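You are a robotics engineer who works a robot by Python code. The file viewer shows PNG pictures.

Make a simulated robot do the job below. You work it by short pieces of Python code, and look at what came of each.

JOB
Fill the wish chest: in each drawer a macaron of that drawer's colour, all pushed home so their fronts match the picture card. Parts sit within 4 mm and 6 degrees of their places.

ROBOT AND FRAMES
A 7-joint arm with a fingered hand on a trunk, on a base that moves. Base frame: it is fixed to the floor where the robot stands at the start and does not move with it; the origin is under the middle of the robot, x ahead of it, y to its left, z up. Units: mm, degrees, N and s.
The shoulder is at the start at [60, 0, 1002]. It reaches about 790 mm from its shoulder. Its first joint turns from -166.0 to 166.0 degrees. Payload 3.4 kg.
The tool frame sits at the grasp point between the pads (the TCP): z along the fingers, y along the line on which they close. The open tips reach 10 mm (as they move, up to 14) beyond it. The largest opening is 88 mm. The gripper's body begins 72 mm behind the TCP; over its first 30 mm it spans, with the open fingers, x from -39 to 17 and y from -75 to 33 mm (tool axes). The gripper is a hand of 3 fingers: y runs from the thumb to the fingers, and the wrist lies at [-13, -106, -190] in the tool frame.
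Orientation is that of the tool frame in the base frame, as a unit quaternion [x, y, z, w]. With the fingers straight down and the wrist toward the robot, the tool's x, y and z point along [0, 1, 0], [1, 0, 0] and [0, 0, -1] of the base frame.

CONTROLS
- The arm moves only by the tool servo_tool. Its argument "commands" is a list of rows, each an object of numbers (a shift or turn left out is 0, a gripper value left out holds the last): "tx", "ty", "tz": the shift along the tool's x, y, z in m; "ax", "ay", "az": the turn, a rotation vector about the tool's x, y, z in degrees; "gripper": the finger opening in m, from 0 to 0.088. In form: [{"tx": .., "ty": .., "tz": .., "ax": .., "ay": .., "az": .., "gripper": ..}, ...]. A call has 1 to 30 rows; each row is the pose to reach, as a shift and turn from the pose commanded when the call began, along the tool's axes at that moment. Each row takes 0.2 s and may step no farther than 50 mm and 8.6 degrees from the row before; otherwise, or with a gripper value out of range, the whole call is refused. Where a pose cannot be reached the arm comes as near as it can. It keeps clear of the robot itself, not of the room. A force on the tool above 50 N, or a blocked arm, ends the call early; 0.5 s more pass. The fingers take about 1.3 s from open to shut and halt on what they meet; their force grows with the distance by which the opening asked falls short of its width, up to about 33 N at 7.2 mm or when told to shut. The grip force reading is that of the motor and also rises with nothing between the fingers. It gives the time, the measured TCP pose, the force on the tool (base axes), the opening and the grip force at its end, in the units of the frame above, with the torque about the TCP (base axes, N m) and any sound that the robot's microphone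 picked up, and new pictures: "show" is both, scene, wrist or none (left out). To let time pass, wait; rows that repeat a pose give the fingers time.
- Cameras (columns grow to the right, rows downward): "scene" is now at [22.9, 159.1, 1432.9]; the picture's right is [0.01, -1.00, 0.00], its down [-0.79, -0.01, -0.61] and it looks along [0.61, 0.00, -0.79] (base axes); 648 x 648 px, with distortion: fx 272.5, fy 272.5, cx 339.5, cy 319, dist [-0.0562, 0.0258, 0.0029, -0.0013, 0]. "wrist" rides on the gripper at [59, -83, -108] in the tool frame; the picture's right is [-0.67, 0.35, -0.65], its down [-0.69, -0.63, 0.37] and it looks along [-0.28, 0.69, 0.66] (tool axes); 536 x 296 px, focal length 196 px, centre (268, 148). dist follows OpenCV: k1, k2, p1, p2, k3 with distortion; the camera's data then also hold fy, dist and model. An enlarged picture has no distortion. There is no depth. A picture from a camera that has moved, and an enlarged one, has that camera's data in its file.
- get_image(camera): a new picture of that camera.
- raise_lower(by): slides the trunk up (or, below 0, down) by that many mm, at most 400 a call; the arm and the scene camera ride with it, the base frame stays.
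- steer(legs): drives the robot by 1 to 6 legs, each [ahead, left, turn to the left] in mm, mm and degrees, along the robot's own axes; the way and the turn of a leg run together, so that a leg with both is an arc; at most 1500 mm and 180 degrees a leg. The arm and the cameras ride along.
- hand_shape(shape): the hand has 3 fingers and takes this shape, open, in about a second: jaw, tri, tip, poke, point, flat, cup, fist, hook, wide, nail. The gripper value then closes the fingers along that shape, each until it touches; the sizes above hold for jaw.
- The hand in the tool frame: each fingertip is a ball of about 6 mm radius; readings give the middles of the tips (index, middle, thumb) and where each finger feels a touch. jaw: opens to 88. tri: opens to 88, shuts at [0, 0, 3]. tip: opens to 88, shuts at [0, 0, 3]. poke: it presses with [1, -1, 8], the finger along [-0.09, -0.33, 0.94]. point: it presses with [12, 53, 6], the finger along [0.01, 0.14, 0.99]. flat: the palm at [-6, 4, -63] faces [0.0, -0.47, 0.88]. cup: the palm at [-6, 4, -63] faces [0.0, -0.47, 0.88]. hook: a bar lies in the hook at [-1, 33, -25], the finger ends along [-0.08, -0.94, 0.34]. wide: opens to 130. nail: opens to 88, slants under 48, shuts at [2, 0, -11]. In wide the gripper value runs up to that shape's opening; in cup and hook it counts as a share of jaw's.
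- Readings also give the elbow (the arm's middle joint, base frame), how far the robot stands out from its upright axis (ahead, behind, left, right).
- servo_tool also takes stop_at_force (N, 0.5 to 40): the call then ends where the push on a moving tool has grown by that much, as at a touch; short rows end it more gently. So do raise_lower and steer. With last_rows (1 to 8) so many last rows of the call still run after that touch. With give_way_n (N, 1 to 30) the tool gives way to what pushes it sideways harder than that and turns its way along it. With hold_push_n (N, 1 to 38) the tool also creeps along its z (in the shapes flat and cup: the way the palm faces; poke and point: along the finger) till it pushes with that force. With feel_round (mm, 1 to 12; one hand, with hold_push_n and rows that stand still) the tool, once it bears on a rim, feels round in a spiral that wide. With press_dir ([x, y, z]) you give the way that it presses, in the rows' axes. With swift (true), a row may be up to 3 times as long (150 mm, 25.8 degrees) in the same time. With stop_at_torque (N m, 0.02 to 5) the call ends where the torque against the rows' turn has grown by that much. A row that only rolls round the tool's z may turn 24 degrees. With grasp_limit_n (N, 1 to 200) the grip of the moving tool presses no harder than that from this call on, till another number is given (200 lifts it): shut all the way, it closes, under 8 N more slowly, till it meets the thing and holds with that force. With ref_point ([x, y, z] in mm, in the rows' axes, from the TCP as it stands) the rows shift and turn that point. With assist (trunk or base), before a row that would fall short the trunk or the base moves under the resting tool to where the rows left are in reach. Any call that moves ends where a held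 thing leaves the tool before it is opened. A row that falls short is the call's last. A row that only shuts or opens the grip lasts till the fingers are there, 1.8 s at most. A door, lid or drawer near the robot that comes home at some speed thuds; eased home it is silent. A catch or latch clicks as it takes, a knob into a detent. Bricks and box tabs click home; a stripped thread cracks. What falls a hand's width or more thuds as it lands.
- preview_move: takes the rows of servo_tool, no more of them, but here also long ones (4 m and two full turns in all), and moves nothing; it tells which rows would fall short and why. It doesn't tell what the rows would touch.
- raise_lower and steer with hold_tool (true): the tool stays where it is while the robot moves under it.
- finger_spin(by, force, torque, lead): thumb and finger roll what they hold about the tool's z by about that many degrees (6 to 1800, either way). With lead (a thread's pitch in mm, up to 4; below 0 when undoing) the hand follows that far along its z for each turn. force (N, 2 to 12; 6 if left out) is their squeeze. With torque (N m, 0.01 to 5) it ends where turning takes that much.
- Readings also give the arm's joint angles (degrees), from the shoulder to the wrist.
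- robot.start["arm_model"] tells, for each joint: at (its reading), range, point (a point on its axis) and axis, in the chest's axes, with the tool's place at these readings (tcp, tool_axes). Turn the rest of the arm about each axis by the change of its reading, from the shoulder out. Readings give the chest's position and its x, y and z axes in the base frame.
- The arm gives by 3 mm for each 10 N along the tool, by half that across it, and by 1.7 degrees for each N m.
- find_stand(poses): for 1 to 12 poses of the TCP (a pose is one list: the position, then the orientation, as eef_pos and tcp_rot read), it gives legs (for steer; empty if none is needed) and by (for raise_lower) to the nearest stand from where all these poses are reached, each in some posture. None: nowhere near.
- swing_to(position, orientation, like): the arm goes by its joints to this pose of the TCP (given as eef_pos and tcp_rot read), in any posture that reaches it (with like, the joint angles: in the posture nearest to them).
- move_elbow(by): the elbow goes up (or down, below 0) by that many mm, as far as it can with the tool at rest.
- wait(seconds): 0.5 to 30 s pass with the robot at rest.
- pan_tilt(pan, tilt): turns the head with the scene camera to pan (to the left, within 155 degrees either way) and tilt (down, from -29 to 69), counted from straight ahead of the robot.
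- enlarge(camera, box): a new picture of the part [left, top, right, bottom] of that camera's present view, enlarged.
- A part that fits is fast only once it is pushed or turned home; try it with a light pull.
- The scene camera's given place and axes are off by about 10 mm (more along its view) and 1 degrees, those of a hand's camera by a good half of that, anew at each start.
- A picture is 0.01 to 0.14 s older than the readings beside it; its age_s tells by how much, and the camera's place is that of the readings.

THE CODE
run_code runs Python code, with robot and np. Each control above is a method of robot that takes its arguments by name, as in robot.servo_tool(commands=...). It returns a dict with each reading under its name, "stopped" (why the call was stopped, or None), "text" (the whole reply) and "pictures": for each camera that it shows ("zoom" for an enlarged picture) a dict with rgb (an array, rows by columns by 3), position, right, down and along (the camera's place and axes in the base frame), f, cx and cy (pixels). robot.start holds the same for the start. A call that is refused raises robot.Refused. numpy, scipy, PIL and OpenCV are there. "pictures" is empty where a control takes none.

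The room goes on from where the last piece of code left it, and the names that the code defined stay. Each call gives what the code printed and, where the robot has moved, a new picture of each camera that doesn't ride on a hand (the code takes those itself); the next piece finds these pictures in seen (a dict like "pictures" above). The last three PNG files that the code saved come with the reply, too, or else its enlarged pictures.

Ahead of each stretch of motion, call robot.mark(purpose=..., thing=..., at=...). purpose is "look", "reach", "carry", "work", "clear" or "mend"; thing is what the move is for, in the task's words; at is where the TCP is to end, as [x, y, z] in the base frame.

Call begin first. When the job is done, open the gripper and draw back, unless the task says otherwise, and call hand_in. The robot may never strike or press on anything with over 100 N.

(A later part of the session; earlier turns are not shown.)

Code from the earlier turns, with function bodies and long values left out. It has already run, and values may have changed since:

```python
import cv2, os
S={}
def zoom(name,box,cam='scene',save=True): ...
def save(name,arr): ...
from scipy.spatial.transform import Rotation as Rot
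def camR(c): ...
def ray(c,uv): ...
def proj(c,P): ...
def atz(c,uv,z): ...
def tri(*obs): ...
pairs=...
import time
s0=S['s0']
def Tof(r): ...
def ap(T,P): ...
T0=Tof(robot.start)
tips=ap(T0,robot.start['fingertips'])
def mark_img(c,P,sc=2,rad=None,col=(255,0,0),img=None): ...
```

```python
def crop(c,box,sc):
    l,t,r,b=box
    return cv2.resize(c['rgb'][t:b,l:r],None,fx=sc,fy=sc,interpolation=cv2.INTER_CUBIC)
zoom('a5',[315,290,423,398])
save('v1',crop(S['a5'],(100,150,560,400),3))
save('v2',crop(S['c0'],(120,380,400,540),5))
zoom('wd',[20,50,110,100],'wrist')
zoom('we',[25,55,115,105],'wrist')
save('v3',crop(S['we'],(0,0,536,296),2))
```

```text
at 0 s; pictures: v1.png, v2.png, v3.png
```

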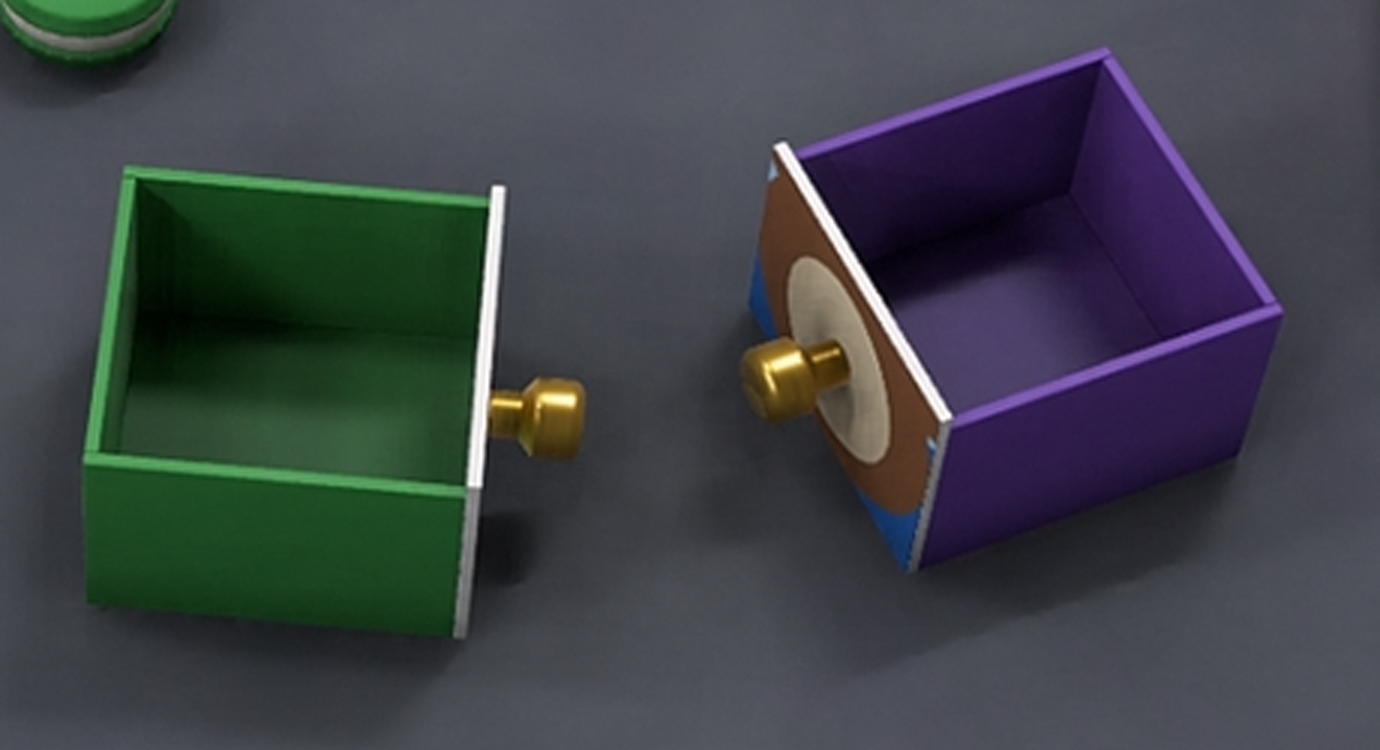

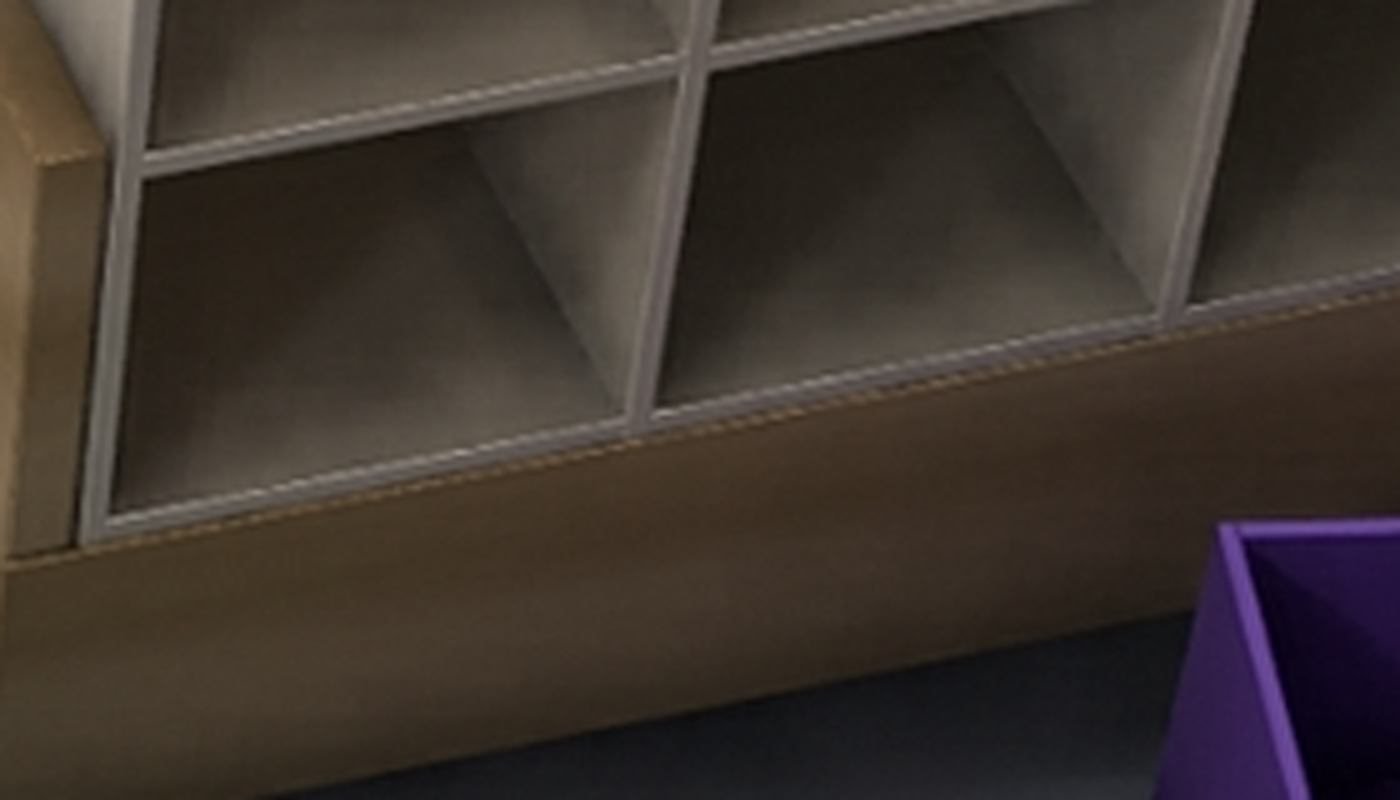

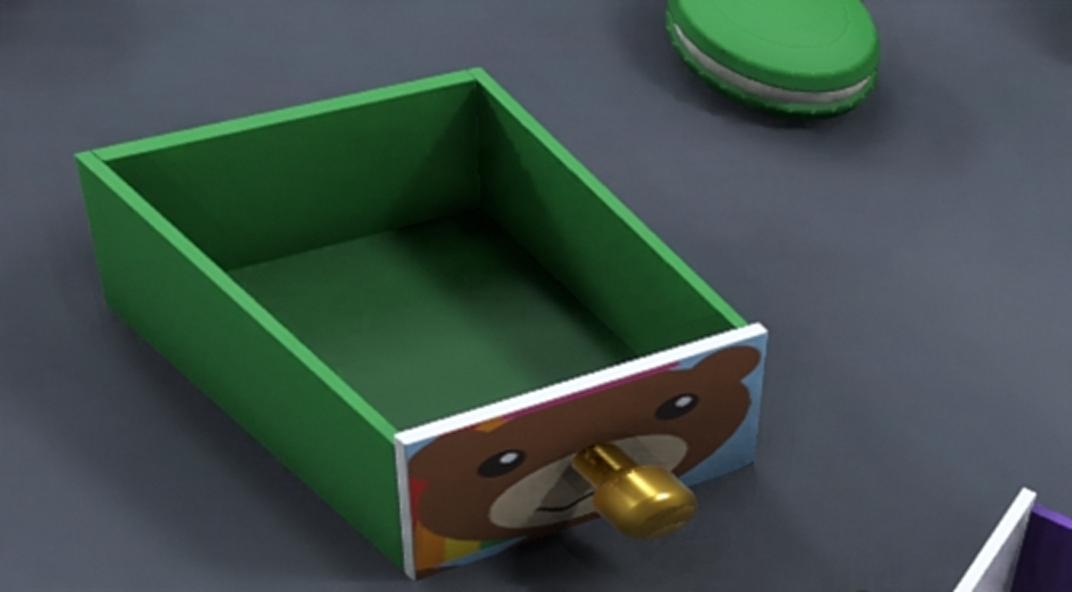

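```python
lib = r'''
import numpy as np, cv2
from scipy.spatial.transform import Rotation as Rot
from scipy.optimize import least_squares, minimize
from scipy.ndimage import map_coordinates, gaussian_filter
def rv(w): return Rot.from_rotvec(np.radians(np.asarray(w,float))).as_matrix()
def mk(R,p):
    T=np.eye(4);T[:3,:3]=R;T[:3,3]=p;return T
def d6(x): return mk(rv(x[3:6]),x[:3])
def to6(T): return np.r_[T[:3,3],np.degrees(Rot.from_matrix(T[:3,:3]).as_rotvec())]
def inv(T): return mk(T[:3,:3].T,-T[:3,:3].T@T[:3,3])
def ap(T,P): return np.asarray(P,float)@T[:3,:3].T+T[:3,3]
def yawT(x,y,z,a): return mk(rv([0,0,a]),[x,y,z])
def camT(c):
    M=np.array([c['right'],c['down'],c['along']],float).T
    u,s,vt=np.linalg.svd(M); return mk(u@vt,c['position'])
class View:
    def __init__(s,c,cam,shot):
        s.rgb=c['rgb'];s.f=c['f'];s.cx=c['cx']-.5;s.cy=c['cy']-.5;s.Tn=camT(c);s.cam=cam;s.shot=shot
        s.h,s.w=s.rgb.shape[:2];s._g={}
    def img(s,sig):
        if sig not in s._g:
            g=np.sqrt(s.rgb.astype(np.float32)/255+.01)*255
            s._g[sig]=cv2.GaussianBlur(g,(0,0),sig)
        return s._g[sig]
    def pr(s,Tc,P):
        q=(np.atleast_2d(P)-Tc[:3,3])@Tc[:3,:3]
        return np.c_[q[:,0]/q[:,2]*s.f+s.cx,q[:,1]/q[:,2]*s.f+s.cy]
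    def ray(s,Tc,uv):
        d=Tc[:3,:3]@np.array([(uv[0]-s.cx)/s.f,(uv[1]-s.cy)/s.f,1.]);return Tc[:3,3],d/np.linalg.norm(d)
    def samp(s,sig,uv):
        g=s.img(sig);sh=uv.shape[:-1];u=uv.reshape(-1,2)
        out=np.stack([map_coordinates(g[...,k],[u[:,1],u[:,0]],order=1,mode='nearest') for k in range(3)],-1)
        return out.reshape(*sh,3)
# drawer frame: x to the front, origin under the middle of the body. dims: W,L,H,t,Wp,tp,z0,z1
def drawer_model(d):
    W,L,H,t,Wp,tp,z0,z1=d;E=[];w=W/2;l=L/2;wp=Wp/2
    for s in (1,-1):
        E+=[((-l,s*w,H),(l,s*w,H)),((-l+t,s*(w-t),H),(l,s*(w-t),H)),((-l,s*w,0),(l,s*w,0)),((-l,s*w,0),(-l,s*w,H))]
        E+=[((l,s*wp,z0),(l,s*wp,z1)),((l+tp,s*wp,z0),(l+tp,s*wp,z1))]
    E+=[((-l,-w,H),(-l,w,H)),((-l+t,-w+t,H),(-l+t,w-t,H)),((-l,-w,0),(-l,w,0))]
    E+=[((l,-wp,z1),(l,wp,z1)),((l+tp,-wp,z1),(l+tp,wp,z1)),((l+tp,-wp,z0),(l+tp,wp,z0))]
    B=[((-l,w-t,0),(l,w,H)),((-l,-w,0),(l,-w+t,H)),((-l,-w,0),(-l+t,w,H)),((-l,-w,0),(l,w,t)),((l,-wp,z0),(l+tp,wp,z1)),
       ((l+tp+4,-6.5,H/2-6.5),(l+tp+15,6.5,H/2+6.5)),((l+tp,-4,H/2-4),(l+tp+5,4,H/2+4))]
    return np.array(E,float),np.array(B,float)
# chest frame: x out of the face, origin on the face, middle of the lowest cell's floor. dims: cw,ch,tw,th,D,to
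def chest_model(d):
    cw,ch,tw,th,D,to=d;E=[];B=[];py=cw+tw;pz=ch+th;Y=py+cw/2+to;Z=2*pz+ch+th
    for i in (-1,0,1):
        for j in (0,1,2):
            a,b,c,e=i*py-cw/2,i*py+cw/2,j*pz,j*pz+ch
            E+=[((0,a,c),(0,b,c)),((0,a,e),(0,b,e)),((0,a,c),(0,a,e)),((0,b,c),(0,b,e))]
    E+=[((0,-Y,Z),(0,Y,Z)),((-D,-Y,Z),(-D,Y,Z))]
    for s in (1,-1): E+=[((0,s*Y,Z),(-D,s*Y,Z)),((0,s*Y,Z),(0,s*Y,50))]
    for j in range(4): B.append(((-D,-Y,j*pz-th),(0,Y,j*pz)))
    for a,b in [(-Y,-Y+to),(Y-to,Y),(cw/2,cw/2+tw),(-cw/2-tw,-cw/2)]: B.append(((-D,a,0),(0,b,Z)))
    B.append(((-D,-Y,0),(-D+2,Y,Z)))
    return np.array(E,float),np.array(B,float)
def occluded(o,P,T,B,eps=.12):
    Ti=inv(T);o=ap(Ti,o);P=ap(Ti,P);d=P-o;d=np.where(abs(d)<1e-9,1e-9,d)
    lo=B[:,0]+eps;hi=B[:,1]-eps
    t1=(lo[None]-o)/d[:,None];t2=(hi[None]-o)/d[:,None]
    tn=np.minimum(t1,t2).max(-1);tf=np.maximum(t1,t2).min(-1)
    return ((tn<tf)&(tn<1)&(tf>0)).any(1)
def occ_caps(o,P,caps):
    m=np.zeros(len(P),bool);d=P-o;n=np.linalg.norm(d,axis=1);d=d/n[:,None]
    for a,b,r in caps:
        for s in np.linspace(0,1,max(2,int(np.linalg.norm(b-a)/r*2))):
            c=a+(b-a)*s-o;t=d@c;m|=((c@c-t*t)<r*r)&(t<n+r*.5)&(t>0)
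    return m
def sample_edges(v,Tc,E,T,occs,caps=(),step=5,marg=2.0):
    ei=[];ss=[]
    for i,(a,b) in enumerate(E):
        q=ap(inv(Tc)@T,[a,b])
        if q[:,2].min()<15: continue
        uv=v.pr(Tc,ap(T,[a,b]));n=int(np.clip(np.linalg.norm(uv[1]-uv[0])/step,2,25));Ln=np.linalg.norm(b-a)
        s=np.linspace(marg/Ln,1-marg/Ln,n);ei+=[i]*n;ss+=list(s)
    ei=np.array(ei,int);ss=np.array(ss)
    if len(ei)==0: return ei,ss,np.zeros((0,2)),np.zeros((0,2))
    Pl=E[ei,0]+(E[ei,1]-E[ei,0])*ss[:,None];P=ap(T,Pl)
    uv=v.pr(Tc,P);uv2=v.pr(Tc,ap(T,Pl+(E[ei,1]-E[ei,0])*.01))
    t=uv2-uv;t/=np.linalg.norm(t,axis=1)[:,None]+1e-12;nr=np.c_[-t[:,1],t[:,0]]
    ok=(uv[:,0]>5)&(uv[:,0]<v.w-6)&(uv[:,1]>5)&(uv[:,1]<v.h-6)
    for To,B in occs:
        if ok.any(): ok[ok]&=~occluded(Tc[:3,3],P[ok],To,B)
    if len(caps) and ok.any(): ok[ok]&=~occ_caps(Tc[:3,3],P[ok],caps)
    return ei[ok],ss[ok],uv[ok],nr[ok]
def match(v,uv,nr,rng=2.5,sig=.6,thr=2.0):
    st=.25;s=np.arange(-rng-1,rng+1+1e-6,st);t=np.c_[nr[:,1],-nr[:,0]]
    pr=0
    for k in (-1.5,0,1.5): pr=pr+v.samp(sig,uv[:,None]+nr[:,None]*s[None,:,None]+t[:,None]*k)/3
    g=np.linalg.norm(pr[:,4:]-pr[:,:-4],axis=-1);s=s[2:-2]
    g=gaussian_filter(g,(0,1.2))
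    pk=(g[:,1:-1]>=g[:,:-2])&(g[:,1:-1]>g[:,2:])&(g[:,1:-1]>thr)
    sc=np.where(pk,np.sqrt(g[:,1:-1])*np.exp(-.5*(s[1:-1]/(rng*.6))**2),0)
    j=sc.argmax(1)+1;i=np.arange(len(uv));ok=sc.max(1)>0
    a,b,c=g[i,j-1],g[i,j],g[i,j+1];off=s[j]+st*.5*(a-c)/np.minimum(a-2*b+c,-1e-9)
    return np.where(ok,off,0),ok,b
def gscore(v,uv,nr,sig):
    h=max(.7,sig*.8);g=np.linalg.norm(v.samp(sig,uv+nr*h)-v.samp(sig,uv-nr*h),axis=-1)
    return np.sqrt(g+1).sum()
'''
open('lib.py','w').write(lib); exec(lib)
VIEWS=[]; SHOT={}
CAL={'scene':np.zeros(6),'wrist':np.zeros(6)}
def addview(c,cam,shot):
    v=View(c,cam,shot);VIEWS.append(v);SHOT.setdefault((cam,shot),np.zeros(6));return v
def Tc(v): return v.Tn@d6(CAL[v.cam])@d6(SHOT.get((v.cam,v.shot),np.zeros(6)))
V={n:addview(S[n],'scene',0) for n in ['a1','a2','a3','a4','c0']}
V.update({n:addview(S[n],'wrist',0) for n in ['wa','wb','wc','we']})
def vz(v,uv,z):
    o,d=v.ray(Tc(v),uv);return o+d*(z-o[2])/d[2]
picks={'pinkL':('a1',[(52,157),(157,108)],[(108,232),(214,186)]),'pink2':('a1',[(357,97),(432,152)],[(264,163),(337,222)]),
'greenF':('a3',[(147,269),(80,380)],[(277,315),(216,430)]),'greenB':('a2',[(146,121),(92,180)],[(237,161),(185,225)]),
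'face':('a2',[(261,416),(255,513)],[(139,409),(128,504)]),'purM':('a2',[(396,152),(350,215)],[(493,195),(451,260)]),
'rain':('a2',[(532,154),(633,153)],[(512,87),(609,86)]),'belly':('a2',[(354,403),(407,491)],[(460,373),(516,455)]),
'pinkR':('a4',[(438,191),(450,284)],[(309,184),(313,274)])}
DR={}
for n,(vn,pl,bk) in picks.items():
    a=np.array([vz(V[vn],p,850) for p in pl]);b=np.array([vz(V[vn],p,848) for p in bk])
    f=a.mean(0)-b.mean(0);c=(a.mean(0)+b.mean(0))/2
    DR[n]=np.array([c[0],c[1],np.degrees(np.arctan2(f[1],f[0]))])
    print(n,DR[n],np.linalg.norm(f[:2]).round(1),np.linalg.norm(a[0]-a[1]).round(1),np.linalg.norm(b[0]-b[1]).round(1))
for a,b in [((321,491),(451,75)),((1057,365),(738,317)),((273,977),(352,266)),((920,850),(612,452)),((230,338),(491,26)),((936,222),(756,262))]:
    print(tri((S['c0'],np.array(a)/2),(S['wc'],np.array(b)/2)))
```

```text
pinkL [557.7 399.   36.9] 55.9 52.4 50.3
pink2 [565.9 302.9 -43.5] 55.7 51.5 51.2
greenF [351.1 299.8  70. ] 55.9 51.8 51.7
greenB [609.6 151.4  59.1] 55.4 51.8 53.3
face [428.6 138.  -95.5] 55.7 52.6 52.1
purM [586.4  20.9  59. ] 55.5 52.8 51.9
rain [ 649.7  -64.6 -177. ] 53.7 52.7 52.7
belly [445.8  29.7 111.5] 54.9 52.0 50.5
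pinkR [506.1 -73.8 -96.1] 56.7 52.7 51.7
(array([663.8,  79.4, 988.7]), [np.float64(4.944539788571748), np.float64(4.94453978857173)])
(array([709.8, -87.6, 991.4]), [np.float64(4.213835293679678), np.float64(4.213835293679721)])
(array([659.3,  78.9, 854.5]), [np.float64(4.321234794008978), np.float64(4.321234794009145)])
(array([707. , -88.2, 855.7]), [np.float64(4.082357662289248), np.float64(4.082357662289032)])
(array([719.4,  96.7, 989.5]), [np.float64(5.703072177534182), np.float64(5.703072177534362)])
(array([768.8, -70.7, 990. ]), [np.float64(5.175512831316167), np.float64(5.1755128313162855)])
at 0 s; pictures: none, as the robot has not moved
```

```python
lib2=r'''
from scipy.sparse import lil_matrix
# P: dict of parameter vectors; PRI: (mean, sigma)
def objT(n,P):
    if n=='chest': x=P['chest'];return yawT(*x[:4])@mk(rv([x[4],x[5],0]),[0,0,0])
    x=P['d_'+n];m=P['mat']
    return yawT(x[0],x[1],m[0]+np.radians(m[1])*(x[0]-500)+np.radians(m[2])*(x[1]-150),x[2])
def objM(n,P): return chest_model(P['cdim']) if n=='chest' else drawer_model(P['ddim'])
def camP(v,P): return v.Tn@d6(P['cal_'+v.cam])@d6(P.get(('shot',v.cam,v.shot),np.zeros(6)))
def gather(views,P,rng,sig=.6,names=None):
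    M=[]
    for v in views:
        T=camP(v,P);objs=getattr(v,'objs',None) or ['chest']+list(DR)
        Ts={n:objT(n,P) for n in objs};Ms={n:objM(n,P) for n in objs}
        for n in objs:
            if names and n not in names: continue
            q=ap(inv(T),Ts[n][:3,3])
            if q[2]<30: continue
            c=v.pr(T,Ts[n][:3,3])[0];R=(200 if n=='chest' else 70)/q[2]*v.f*1.5
            if c[0]<-R or c[0]>v.w+R or c[1]<-R or c[1]>v.h+R: continue
            occ=[(Ts[k],Ms[k][1]) for k in objs if np.linalg.norm(Ts[k][:3,3]-Ts[n][:3,3])<260]
            ei,ss,uv,nr=sample_edges(v,T,Ms[n][0],Ts[n],occ,getattr(v,'caps',()),step=7)
            if len(ei)<6: continue
            off,ok,g=match(v,uv,nr,rng,sig)
            if ok.sum()>5: M.append((v,n,ei[ok],ss[ok],(uv+nr*off[:,None])[ok],nr[ok],g[ok]))
    return M
def eres(m,P,cache):
    v,n,ei,ss,uv,nr,g=m
    k='c' if n=='chest' else 'd'
    if k not in cache: cache[k]=objM(n,P)[0]
    if id(v) not in cache: cache[id(v)]=camP(v,P)
    if ('T',n) not in cache: cache[('T',n)]=objT(n,P)
    E=cache[k];X=E[ei,0]+(E[ei,1]-E[ei,0])*ss[:,None]
    return ((v.pr(cache[id(v)],ap(cache[('T',n)],X))-uv)*nr).sum(1)
def deps(m):
    v,n=m[:2]
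    return {'cal_'+v.cam,('shot',v.cam,v.shot)}|({'chest','cdim'} if n=='chest' else {'d_'+n,'mat','ddim'})
def solve(M,P,PRI,free,extra=(),iters=4,sig=1.0,c=.6):
    # Gauss-Newton with Cauchy weights. extra: list of (fun(P), set of deps)
    free=[k for k in free if k in P];idx={};n=0
    for k in free: idx[k]=slice(n,n+len(P[k]));n+=len(P[k])
    for it in range(iters):
        H=np.zeros((n,n));b=np.zeros(n);ca={}
        R0=[eres(m,P,ca) for m in M]+[f(P) for f,_ in extra]
        D=[deps(m) for m in M]+[d for _,d in extra]
        J=[{} for _ in R0]
        for k in free:
            use=[i for i,d in enumerate(D) if k in d]
            for j in range(len(P[k])):
                Q=dict(P);Q[k]=P[k].copy();Q[k][j]+=1e-3;ca={}
                for i in use: J[i][idx[k].start+j]=((eres(M[i],Q,ca) if i<len(M) else extra[i-len(M)][0](Q))-R0[i])/1e-3
        for i,(r,Ji) in enumerate(zip(R0,J)):
            if not Ji: continue
            cols=list(Ji);A=np.array([Ji[q] for q in cols]).T
            w=1/(1+(r/c)**2)/sig**2 if i<len(M) else 1/(1+(r/3)**2)
            H[np.ix_(cols,cols)]+=A.T@(A*w[:,None]);b[cols]+=A.T@(w*r)
        for k in free:
            mu,s=PRI.get(k,(P[k],np.ones(len(P[k]))*50));w=1/np.asarray(s,float)**2
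            H[idx[k],idx[k]]+=np.diag(w);b[idx[k]]+=w*(P[k]-mu)
        dx=-np.linalg.solve(H,b)
        for k in free: P[k]=P[k]+dx[idx[k]]
    C=np.linalg.inv(H);sd={k:np.sqrt(np.diag(C)[idx[k]]) for k in free}
    ca={};r=np.concatenate([eres(m,P,ca) for m in M]) if M else np.zeros(1)
    return sd,r
def draw(v,P,sc=2,names=None,extra=()):
    im=cv2.resize(v.rgb,None,fx=sc,fy=sc,interpolation=cv2.INTER_CUBIC);T=camP(v,P)
    objs=names or getattr(v,'objs',None) or ['chest']+list(DR)
    L=[(objT(n,P),)+tuple(objM(n,P)) for n in objs]+list(extra)
    for To,E,B in L:
        ei,ss,uv,nr=sample_edges(v,T,E,To,[(a,c) for a,b,c in L],getattr(v,'caps',()),step=3,marg=.3)
        for q in ((uv+.5)*sc-.5): cv2.circle(im,(int(q[0]*16),int(q[1]*16)),12,(255,255,0),-1,cv2.LINE_AA,4)
    return im
'''
open('lib2.py','w').write(lib2); exec(lib2)
P={'cal_scene':np.zeros(6),'cal_wrist':np.zeros(6),'mat':np.array([810.,0,0]),'ddim':np.array([51.5,54,38,2,53,2,0,40.]),
   'cdim':np.array([55,42,2.5,2.5,58,2.5]),'chest':np.array([685,-4,857.5,196,0,0.])}
for n in DR: P['d_'+n]=DR[n].copy()
PRI={'cal_scene':(np.zeros(6),[6,6,10,.7,.7,.7]),'cal_wrist':(np.zeros(6),[3.5,3.5,6,.4,.4,.4]),'mat':(np.array([810.,0,0]),[30,.02,.02]),
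     'ddim':(P['ddim'].copy(),[3,3,3,.5,3,.5,.5,3]),'cdim':(P['cdim'].copy(),[3,3,1,1,3,1]),'chest':(P['chest'].copy(),[50,50,50,10,.05,.05])}
# point observations for the start
def ptobs(v,n,loc,uv,s=2.):
    return (lambda Q:(v.pr(camP(v,Q),ap(objT(n,Q),loc(Q)))[0]-uv)/s, deps((v,n)))
def dcorner(kind,s):
    def f(Q):
        W,L,H,t,Wp,tp,z0,z1=Q['ddim']
        return {'p':[L/2+tp/2,s*Wp/2,z1],'b':[-L/2,s*W/2,H],'bb':[-L/2,s*W/2,0],'pb':[L/2+tp/2,s*Wp/2,z0]}[kind]
    return f
EX=[]
def addd(v,n,kind,uv,ref=None):
    rv_,ruv=ref or (v,uv)
    s=min((1,-1),key=lambda s:np.linalg.norm(rv_.pr(camP(rv_,P),ap(objT(n,P),dcorner(kind,s)(P)))[0]-ruv))
    EX.append(ptobs(v,n,dcorner(kind,s),np.array(uv,float)))
for n,(vn,pl,bk) in picks.items():
    for p in pl: addd(V[vn],n,'p',p)
    for p in bk: addd(V[vn],n,'b',p)
kinds=['b','b','p','p','p','p','b','b','p','p','b','b','bb','pb','bb','bb','pb']
nm=['pinkR']*4+['belly']*4+['purM']*4+['purM','belly','belly','pinkR','pinkR']
for (a,b),k,n in zip(pairs,kinds,nm):
    addd(V['a4'],n,k,a);addd(V['wb'],n,k,(b[0]/2-.25,b[1]/2-.25),(V['a4'],a))
for n,k,uv in [('face','b',(143,311)),('face','b',(299,277)),('face','p',(267,418)),('face','p',(407,377)),('face','pb',(271,474)),('greenB','p',(531,145)),('greenB','p',(643,168)),('greenB','b',(566,239)),('greenB','b',(673,254)),('greenB','bb',(554,283)),('greenB','bb',(658,295))]:
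    addd(V['wa'],n,k,(uv[0]/2-.25,uv[1]/2-.25))
def ccorner(s,top,back):
    def f(Q):
        cw,ch,tw,th,D,to=Q['cdim'];return [-D*back,s*(cw*1.5+tw+to),3*ch+3*th if top else -th]
    return f
for (a,b),k in zip([((321,491),(451,75)),((1057,365),(738,317)),((273,977),(352,266)),((920,850),(612,452)),((230,338),(491,26)),((936,222),(756,262))],[(-1,1,0),(1,1,0),(-1,0,0),(1,0,0),(-1,1,1),(1,1,1)]):
    EX.append(ptobs(V['c0'],'chest',ccorner(*k),np.array(a)/2-.25,1));EX.append(ptobs(V['wc'],'chest',ccorner(*k),np.array(b)/2-.25,1))
FREE=list(P)
sd,r=solve([],P,PRI,FREE,EX,iters=10)
print(np.std(np.concatenate([f(P) for f,_ in EX])))
np.set_printoptions(precision=2)
t=time.time()
for rng in (2.5,2,1.5,1.5):
    M=gather(VIEWS,P,rng);sd,r=solve(M,P,PRI,FREE,iters=3);print(len(r),np.median(abs(r)),time.time()-t)
for k in P: print(k,P[k],sd[k])
save('v1',draw(V['c0'],P));save('v2',draw(V['a4'],P));save('v3',draw(V['we'],P))
```

```text
0.416467317326672
5346 0.2626740136361755 0.8258652687072754
5395 0.2208348846257463 1.6372318267822266
5364 0.1477961685106699 2.459660530090332
5466 0.15025596399469823 3.199850082397461
cal_scene [ 6.93  6.1   4.46  0.21 -0.54 -0.43] [4.08 3.26 5.41 0.04 0.21 0.26]
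cal_wrist [ 0.01 -3.05 -2.82 -0.02  0.28  0.43] [3.11 3.05 4.97 0.22 0.13 0.22]
mat [808.02  -0.     0.01] [8.22 0.02 0.02]
ddim [53.17 54.53 37.77  1.98 53.    2.11  0.11 40.79] [0.74 0.75 0.53 0.04 0.74 0.05 0.13 0.57]
cdim [55.25 42.37  2.39  2.93 61.5   2.53] [0.77 0.59 0.09 0.08 0.87 0.09]
chest [692.07  -2.85 852.21 196.79   0.06  -0.06] [8.23 4.3  7.7  0.34 0.04 0.04]
d_pinkL [552.04 399.04  37.19] [6.98 7.08 0.35]
d_pink2 [560.59 304.19 -43.24] [6.91 6.03 0.35]
d_greenF [347.49 297.39  70.91] [5.   5.58 0.34]
d_greenB [606.45 152.82  59.25] [7.26 4.73 0.35]
d_face [426.39 138.74 -95.25] [5.38 4.15 0.34]
d_purM [584.71  22.51  60.04] [6.96 3.96 0.34]
d_rain [ 649.5   -60.76 -176.82] [7.73 4.13 0.35]
d_belly [445.35  29.75 112.96] [5.49 3.56 0.34]
d_pinkR [505.76 -70.88 -95.96] [6.11 3.66 0.35]
at 0 s; pictures: v1.png, v2.png, v3.png
```

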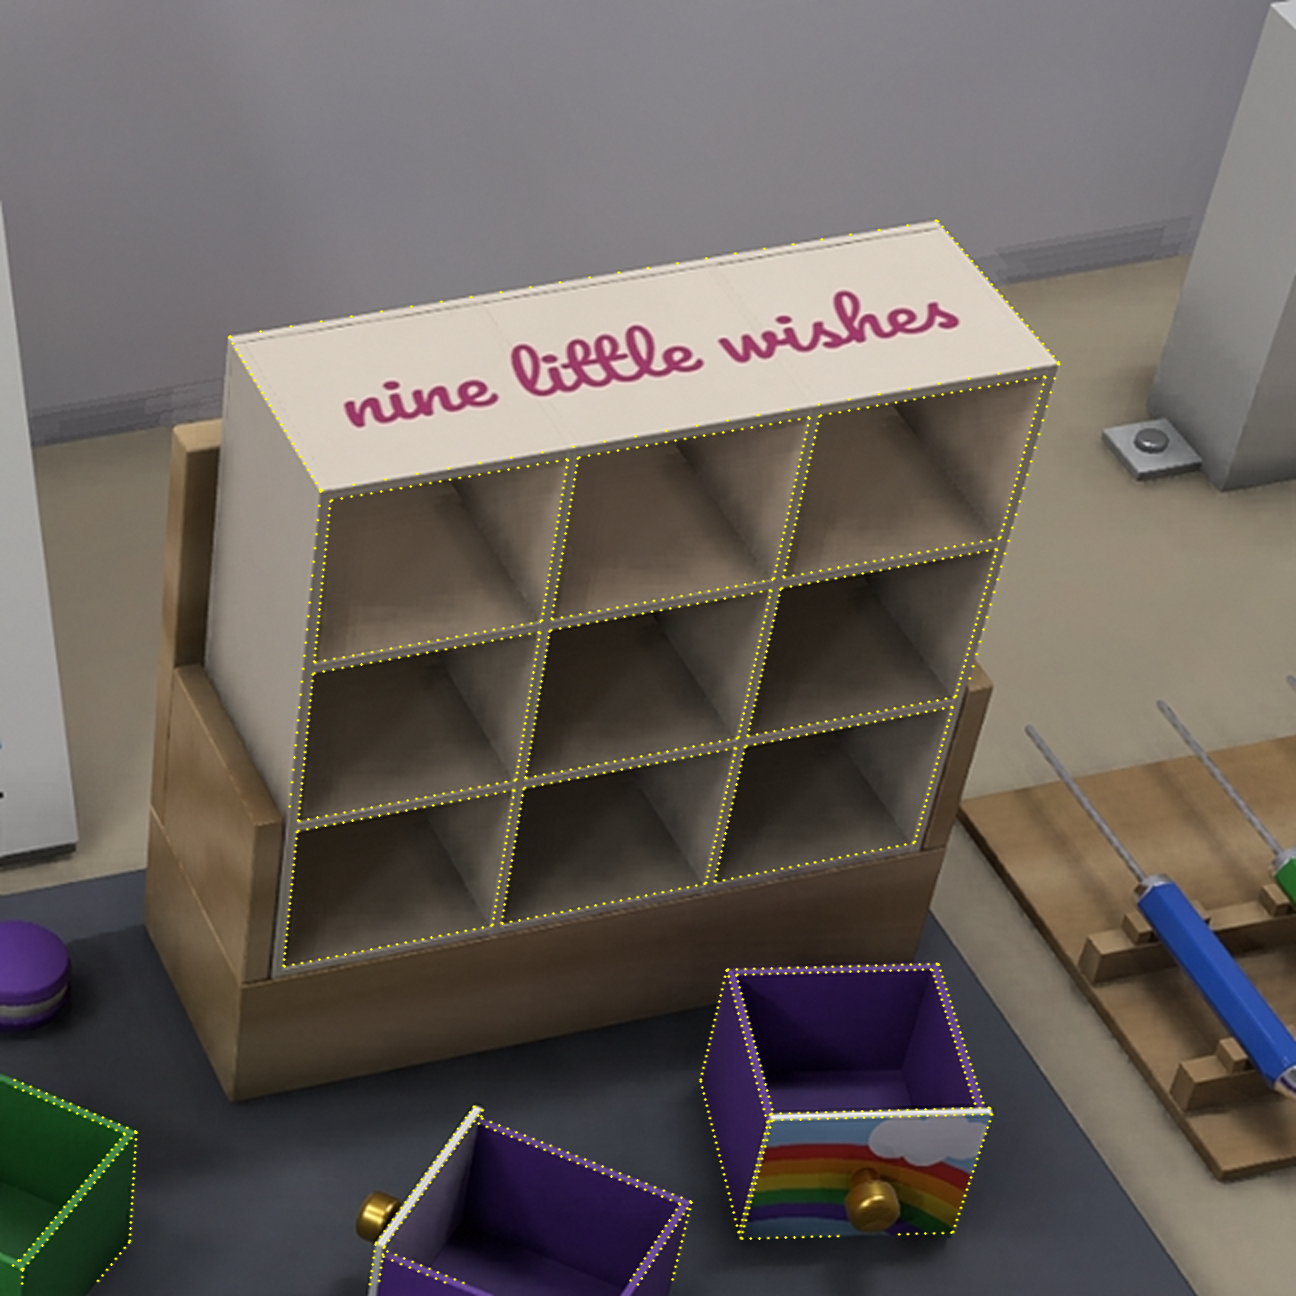

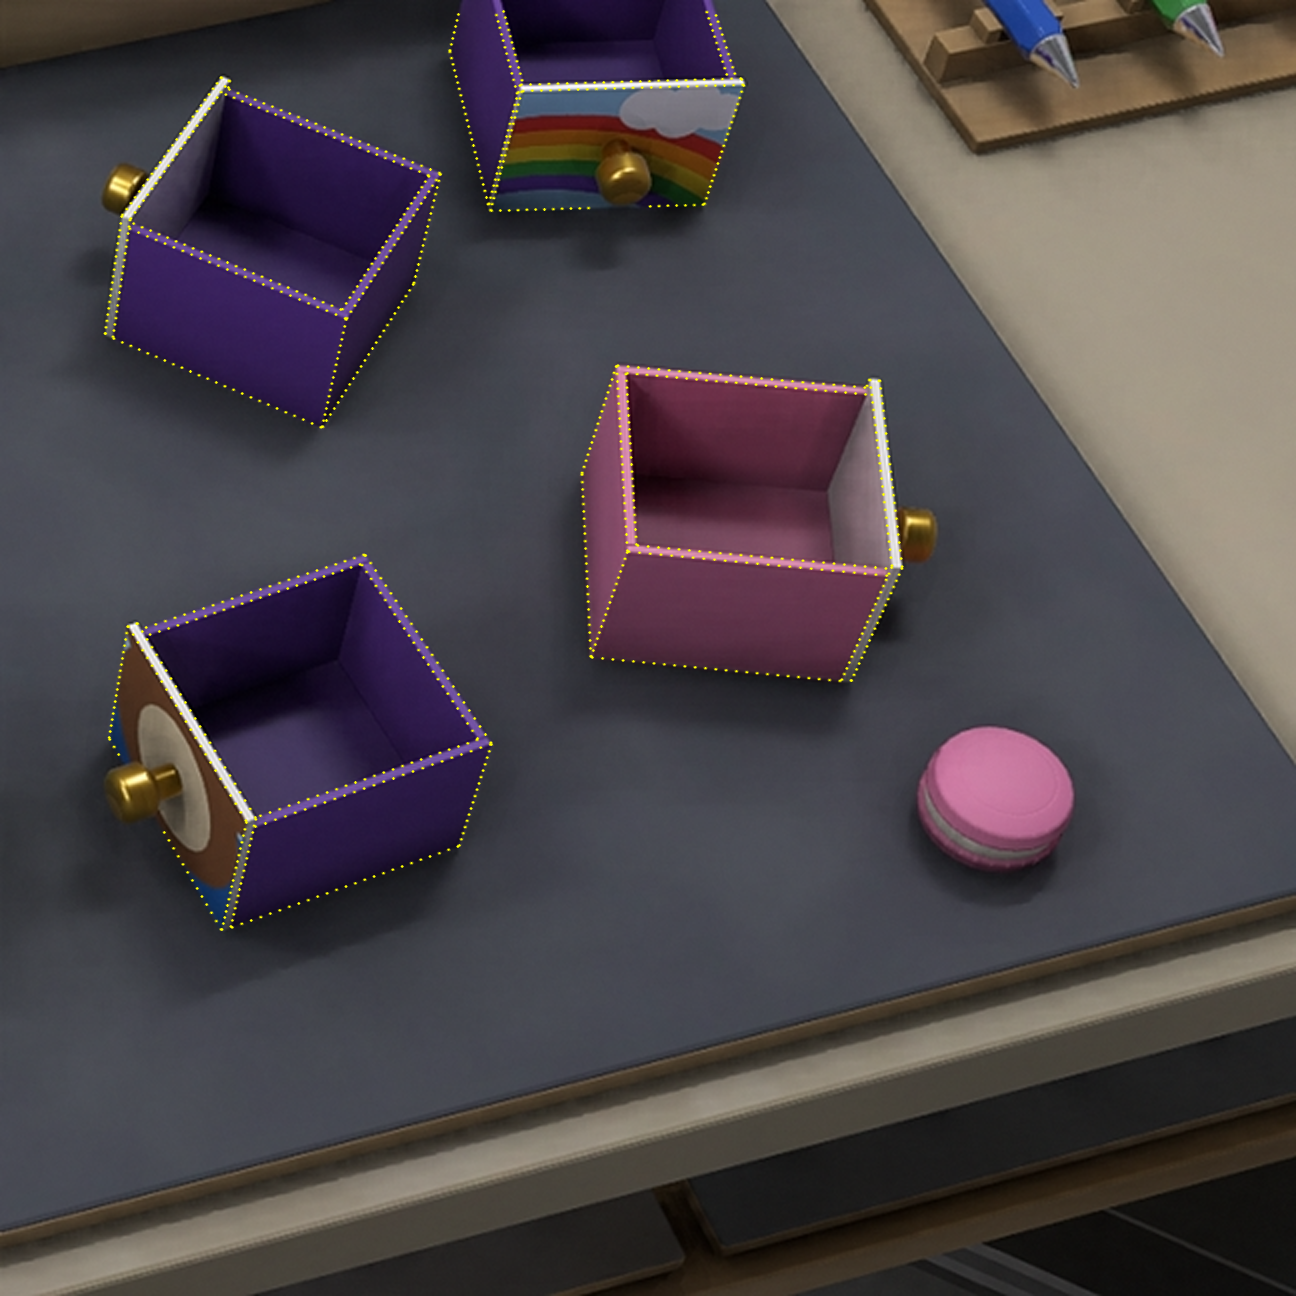

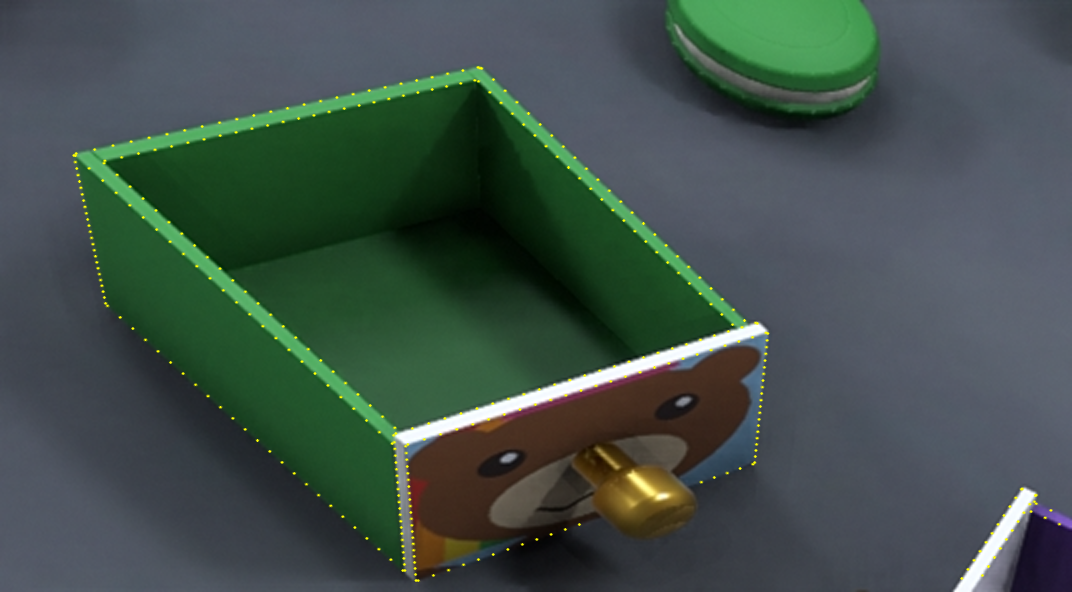

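```python
zoom('b0',[0,190,190,296],'wrist'); zoom('b1',[290,380,560,648]); zoom('b2',[0,300,330,630])
def bright(a,g=.6): return (255*(a/255.)**g).astype(np.uint8)
save('v1',bright(crop(S['b0'],(0,0,536,296),2)));save('v2',bright(np.hstack([S['b1']['rgb'],S['b2']['rgb']])))
print({k:v for k,v in S['b0'].items() if k!='rgb'},{k:v for k,v in S['b1'].items() if k!='rgb'})
```

```text
{'position': array([ 213.6, -113.3, 1294.7]), 'right': array([ 0.35, -0.67,  0.66]), 'down': array([-0.63, -0.69, -0.37]), 'along': array([ 0.7 , -0.29, -0.66]), 'f': 547.4, 'cx': 748.4, 'cy': -117.3, 'age_s': 0.024} {'position': array([  22.9,  159.1, 1432.9]), 'right': array([ 0.01, -1.  ,  0.  ]), 'down': array([-0.79, -0.01, -0.61]), 'along': array([ 0.61,  0.  , -0.79]), 'f': 636.3, 'cx': 117.2, 'cy': -137.1, 'age_s': 0.032}
at 0 s; pictures: v1.png, v2.png
```

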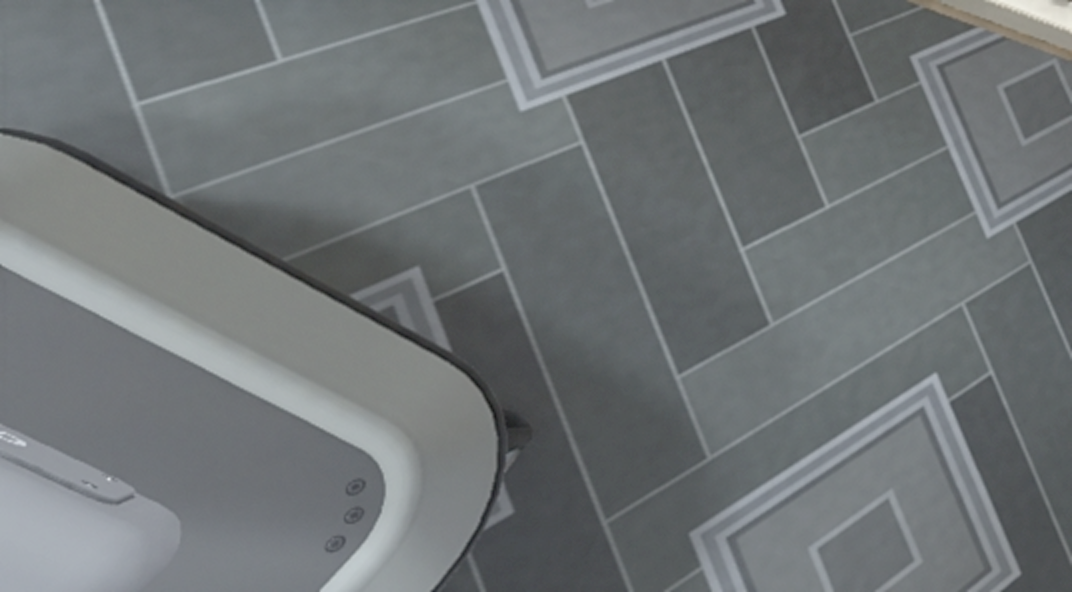

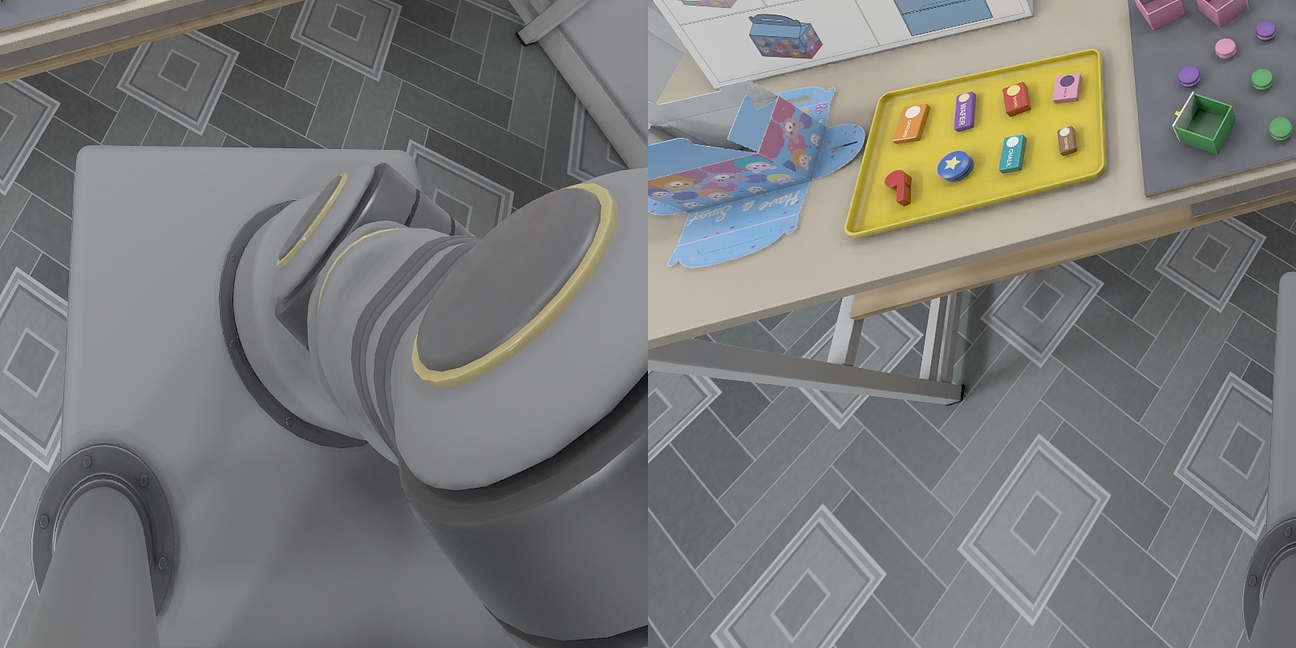

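```python
def blob(v,uv,R):
    # silhouette of a macaron near pixel uv (radius about R px)
    x0,y0=int(uv[0]),int(uv[1]);r=int(R*1.7)
    l,t=max(0,x0-r),max(0,y0-r);sub=v.rgb[t:y0+r,l:x0+r].astype(np.float32)
    sub=cv2.resize(sub,None,fx=2,fy=2,interpolation=cv2.INTER_LINEAR)
    ch=(sub+12)/(sub+12).sum(-1,keepdims=True)
    cy,cx=(y0-t)*2,(x0-l)*2
    c0=np.median(ch[cy-6:cy+6,cx-6:cx+6].reshape(-1,3),0)
    bg=np.median(np.r_[ch[0],ch[-1],ch[:,0],ch[:,-1]],0)
    s=(ch-bg)@(c0-bg)/((c0-bg)@(c0-bg))
    m=(s>.42).astype(np.uint8)
    return m,l,t,(cx,cy)
def mac_sil(v,uv,R):
    m,l,t,(cx,cy)=blob(v,uv,R)
    m=cv2.morphologyEx(m,cv2.MORPH_OPEN,np.ones((2,2),np.uint8))
    yy,xx=np.nonzero(m);k=np.hypot(xx-cx,yy-cy)<R*2*1.35
    h=cv2.convexHull(np.c_[xx[k],yy[k]].astype(np.int32))[:,0].astype(float)
    return (h+.5)/2-.5+[l,t]
def mac_pts(x,y,z0,R,h,rr):
    a=np.linspace(0,2*np.pi,48,endpoint=False);out=[]
    for r,z in [(R-rr*1.6,0),(R-rr*.45,rr*.3),(R,rr),(R,h-rr),(R-rr*.45,h-rr*.3),(R-rr*1.6,h)]:
        out.append(np.c_[x+r*np.cos(a),y+r*np.sin(a),np.full(48,z0+z)])
    return np.vstack(out)
ang=np.linspace(0,2*np.pi,36,endpoint=False);DIRS=np.c_[np.cos(ang),np.sin(ang)]
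def sup(uv): return (uv@DIRS.T).max(0)
mp={'p1':('a1',(496,49)),'p2':('a3',(255,119)),'p3':('a4',(498,397)),'v1':('a2',(180,86)),'v2':('a3',(390,60)),'v3':('a3',(134,212)),'g1':('a3',(529,53)),'g2':('a3',(378,223)),'g3':('a3',(440,388))}
obs={n:[(V[vn],sup(mac_sil(V[vn],uv,36 if n not in('v1','p1') else 29)))] for n,(vn,uv) in mp.items()}
def fitmac(x):
    res=[]
    for i,n in enumerate(mp):
        for v,s in obs[n]: res.append(sup(v.pr(camP(v,P),mac_pts(x[3+2*i],x[4+2*i],P['mat'][0],*x[:3])))-s)
    return np.concatenate(res)
x0=[15,15,3]
for n,(vn,uv) in mp.items():
    o,d=V[vn].ray(camP(V[vn],P),uv);x0+=list((o+d*(816-o[2])/d[2])[:2])
so=least_squares(fitmac,x0,loss='soft_l1');print(so.x[:3],np.std(so.fun))
MAC={n:so.x[3+2*i:5+2*i] for i,n in enumerate(mp)}
# table frame: u to the left along the edge, v toward the wall
TH=16.8;ev=np.array([np.cos(np.radians(TH)),np.sin(np.radians(TH))]);eu=np.array([-ev[1],ev[0]])
o,d=V['a4'].ray(camP(V['a4'],P),(324,545));E0=(o+d*(805-o[2])/d[2])[:2];print('edge pt',E0,E0@ev)
V0=E0@ev
def uvt(p): return np.array([np.asarray(p)[:2]@eu,np.asarray(p)[:2]@ev-V0])
for n in MAC: print(n,MAC[n],uvt(MAC[n]))
for n in DR: print(n,uvt(P['d_'+n]),P['d_'+n][2]-TH)
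print('chest',uvt(P['chest']),'robot',uvt([0,0]))
o,d=V['a1'].ray(camP(V['a1'],P),(130,48));print('card',uvt(o+d*(805-o[2])/d[2]))
o,d=V['a2'].ray(camP(V['a2'],P),(208,33));print('card',uvt(o+d*(805-o[2])/d[2]))
```

```text
[15.   17.66  3.57] 0.39285923449686144
edge pt [374.5 -37.9] 347.56219342467364
p1 [664.04 245.75] [ 43.33 359.17]
p2 [476.1  288.74] [138.81 191.67]
p3 [ 439.16 -118.53] [-240.4   38.6]
v1 [702.13 144.89] [-64.23 366.48]
v2 [509.74 232.56] [ 75.3  207.64]
v3 [426.4  333.61] [196.13 157.07]
g1 [515.12 170.76] [ 14.59 194.92]
g2 [422.87 231.21] [ 99.12 124.09]
g3 [346.49 201.17] [92.44 42.28]
pinkL [222.45 296.25] 20.391813529066948
pink2 [129.18 277.02] -60.042164935555945
greenF [184.26  71.05] 54.107878766466925
greenB [-28.98 277.18] 42.453686363917285
face [  9.58 100.73] -112.04659608908872
purM [-147.45  218.69] 43.242090822321416
rain [-245.9   256.66] -193.62037848021376
belly [-100.24   87.38] 96.16197604910403
pinkR [-214.03  116.12] -112.7574539811349
chest [-202.76  314.14] robot [   0.   -347.56]
card [221.51 425.05]
card [-98.29 422.48]
at 0 s; pictures: none, as the robot has not moved
```

```python
AM=robot.start['arm_model']
q0=np.array(AM['at']);QR=np.array(AM['range']);JP=np.array(AM['point']);JA=np.array(AM['axis']);JA/=np.linalg.norm(JA,axis=1)[:,None]
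u_,s_,vt_=np.linalg.svd(np.array(AM['tool_axes']).T);TE=mk(u_@vt_,AM['tcp'])
KS=[np.array([[0,-a[2],a[1]],[a[2],0,-a[0]],[-a[1],a[0],0]]) for a in JA];KS2=[k@k for k in KS];I3=np.eye(3)
def fk(q,full=False):
    R=I3;p=np.zeros(3);A=[];X=[]
    for i,t in enumerate(np.radians(q-q0)):
        A.append(R@JA[i]);X.append(R@JP[i]+p)
        Ri=I3+np.sin(t)*KS[i]+(1-np.cos(t))*KS2[i]
        p=p+R@(JP[i]-Ri@JP[i]);R=R@Ri
    T=mk(R@TE[:3,:3],R@TE[:3,3]+p)
    return (T,np.array(A),np.array(X)) if full else T
def logR(R):
    return cv2.Rodrigues(R)[0].ravel()
QM=QR.mean(1);QH=(QR[:,1]-QR[:,0])/2
def ik(Tt,q,it=60,null=.0):
    q=q.copy()
    for k in range(it):
        T,A,X=fk(q,True);e=np.r_[Tt[:3,3]-T[:3,3],200*logR(Tt[:3,:3]@T[:3,:3].T)]
        J=np.vstack([np.cross(A,T[:3,3]-X).T,200*A.T])
        if np.linalg.norm(e)<.3 and (null==0 or k>it*.6): break
        x=(q-QM)/QH;W=1/(1+30*x**8)
        Ji=(W[:,None]*J.T)@np.linalg.inv(J@(W[:,None]*J.T)+25*np.eye(6))
        dq=np.degrees(Ji@e)
        if null and k<it*.6: dq+=(np.eye(7)-np.linalg.pinv(J)@J)@(-null*x**5)
        m=abs(dq).max()
        if m>20: dq*=20/m
        q=np.clip(q+dq,QR[:,0],QR[:,1])
    return q,np.linalg.norm(e)
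def toolR(head,lean,typ='A'):
    # head: the way the drawer's front faces; the hand leans toward it
    R=np.array([[1,0,0],[0,-1,0],[0,0,-1.]])
    if typ=='B': R=R@rv([0,0,180])
    return rv([0,0,head])@rv([0,lean,0])@R
def graspT(Td,lean,typ,gx=14,gz=24):
    return Td@mk(toolR(0,lean,typ),[gx,0,gz])
def cellT(i,j,out):
    # drawer frame in cell (i: -1 left..1 right seen from the robot, j: 0 low..2 top); out: how far the drawer's back stands outside the face
    cw,ch,tw,th,D,to=P['cdim']
    return objT('chest',P)@mk(I3,[out+P['ddim'][1]/2,i*(cw+tw),j*(ch+th)])
def standT(u,v,h=0,dh=0): 
    p=eu*u+ev*(v+V0);return yawT(p[0],p[1],1002+h,TH+dh)
print(fk(q0)[:3,3], np.linalg.norm(JP[5]-JP[1]))
seeds=[q0,np.array([0,20,0,80,0,40,0.]),np.array([0,30,0,70,60,70,-100.]),np.array([0,30,0,70,-60,70,100.])]
def best(Tt):
    b=None
    for s in seeds:
        q,e=ik(Tt,s,50,null=12)
        m=(QH-abs(q-QM)).min() if e<1 else -e
        if b is None or m>b[0]: b=(m,q)
        if m>25: break
    return b
typ={'pinkL':'A','pink2':'B','greenF':'A','greenB':'A','face':'A','purM':'A','rain':'A','belly':'A','pinkR':'A'}
poses={n+typ[n]:graspT(objT(n,P),25,typ[n]) for n in DR}
poses['faceB']=graspT(objT('face',P),35,'B');poses['pinkRB']=graspT(objT('pinkR',P),35,'B');poses['pink2A']=graspT(objT('pink2',P),25,'A')
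poses['cLA']=graspT(cellT(-1,0,-25),25,'A');poses['cRA']=graspT(cellT(1,0,-25),25,'A');poses['cRtA']=graspT(cellT(1,2,-25),25,'A');poses['cRB']=graspT(cellT(1,0,-25),35,'B')
print(' '*14,' '.join('%7s'%k for k in poses))
t=time.time()
for h in (0,):
  for u in (-250,-150,-50,50,150):
    Ti=inv(standT(u,-210,h));print('%6d %6d'%(u,h),' '.join('%7.0f'%best(Ti@T)[0] for T in poses.values()))
print(time.time()-t)
```

```text
[ 299.2 -173.9  186.3] 439.8631264382137
                pinkLA  pink2B greenFA greenBA   faceA   purMA   rainA  bellyA  pinkRA   faceB  pinkRB  pink2A     cLA     cRA    cRtA     cRB
  -250      0    -150      57     -13      27      27      48      18       4      25     -64    -281     -67      31      41      35      26
  -150      0     -94      44      25      43      20      27      28    -141      24    -390     -95     -34      40      40      30      22
   -50      0     -43      38      37      54      21      30      35    -336      19    -194       9     -34      41      25      31      26
    50      0      10      39      20      46      27      30      35    -345      11    -170      32      -9      38      25      -3      37
   150      0      30      47       3      46      23      38      26     -35     -35       3      45      -5      27     -50     -61      55
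7.053880929946899
at 0 s; pictures: none, as the robot has not moved
```

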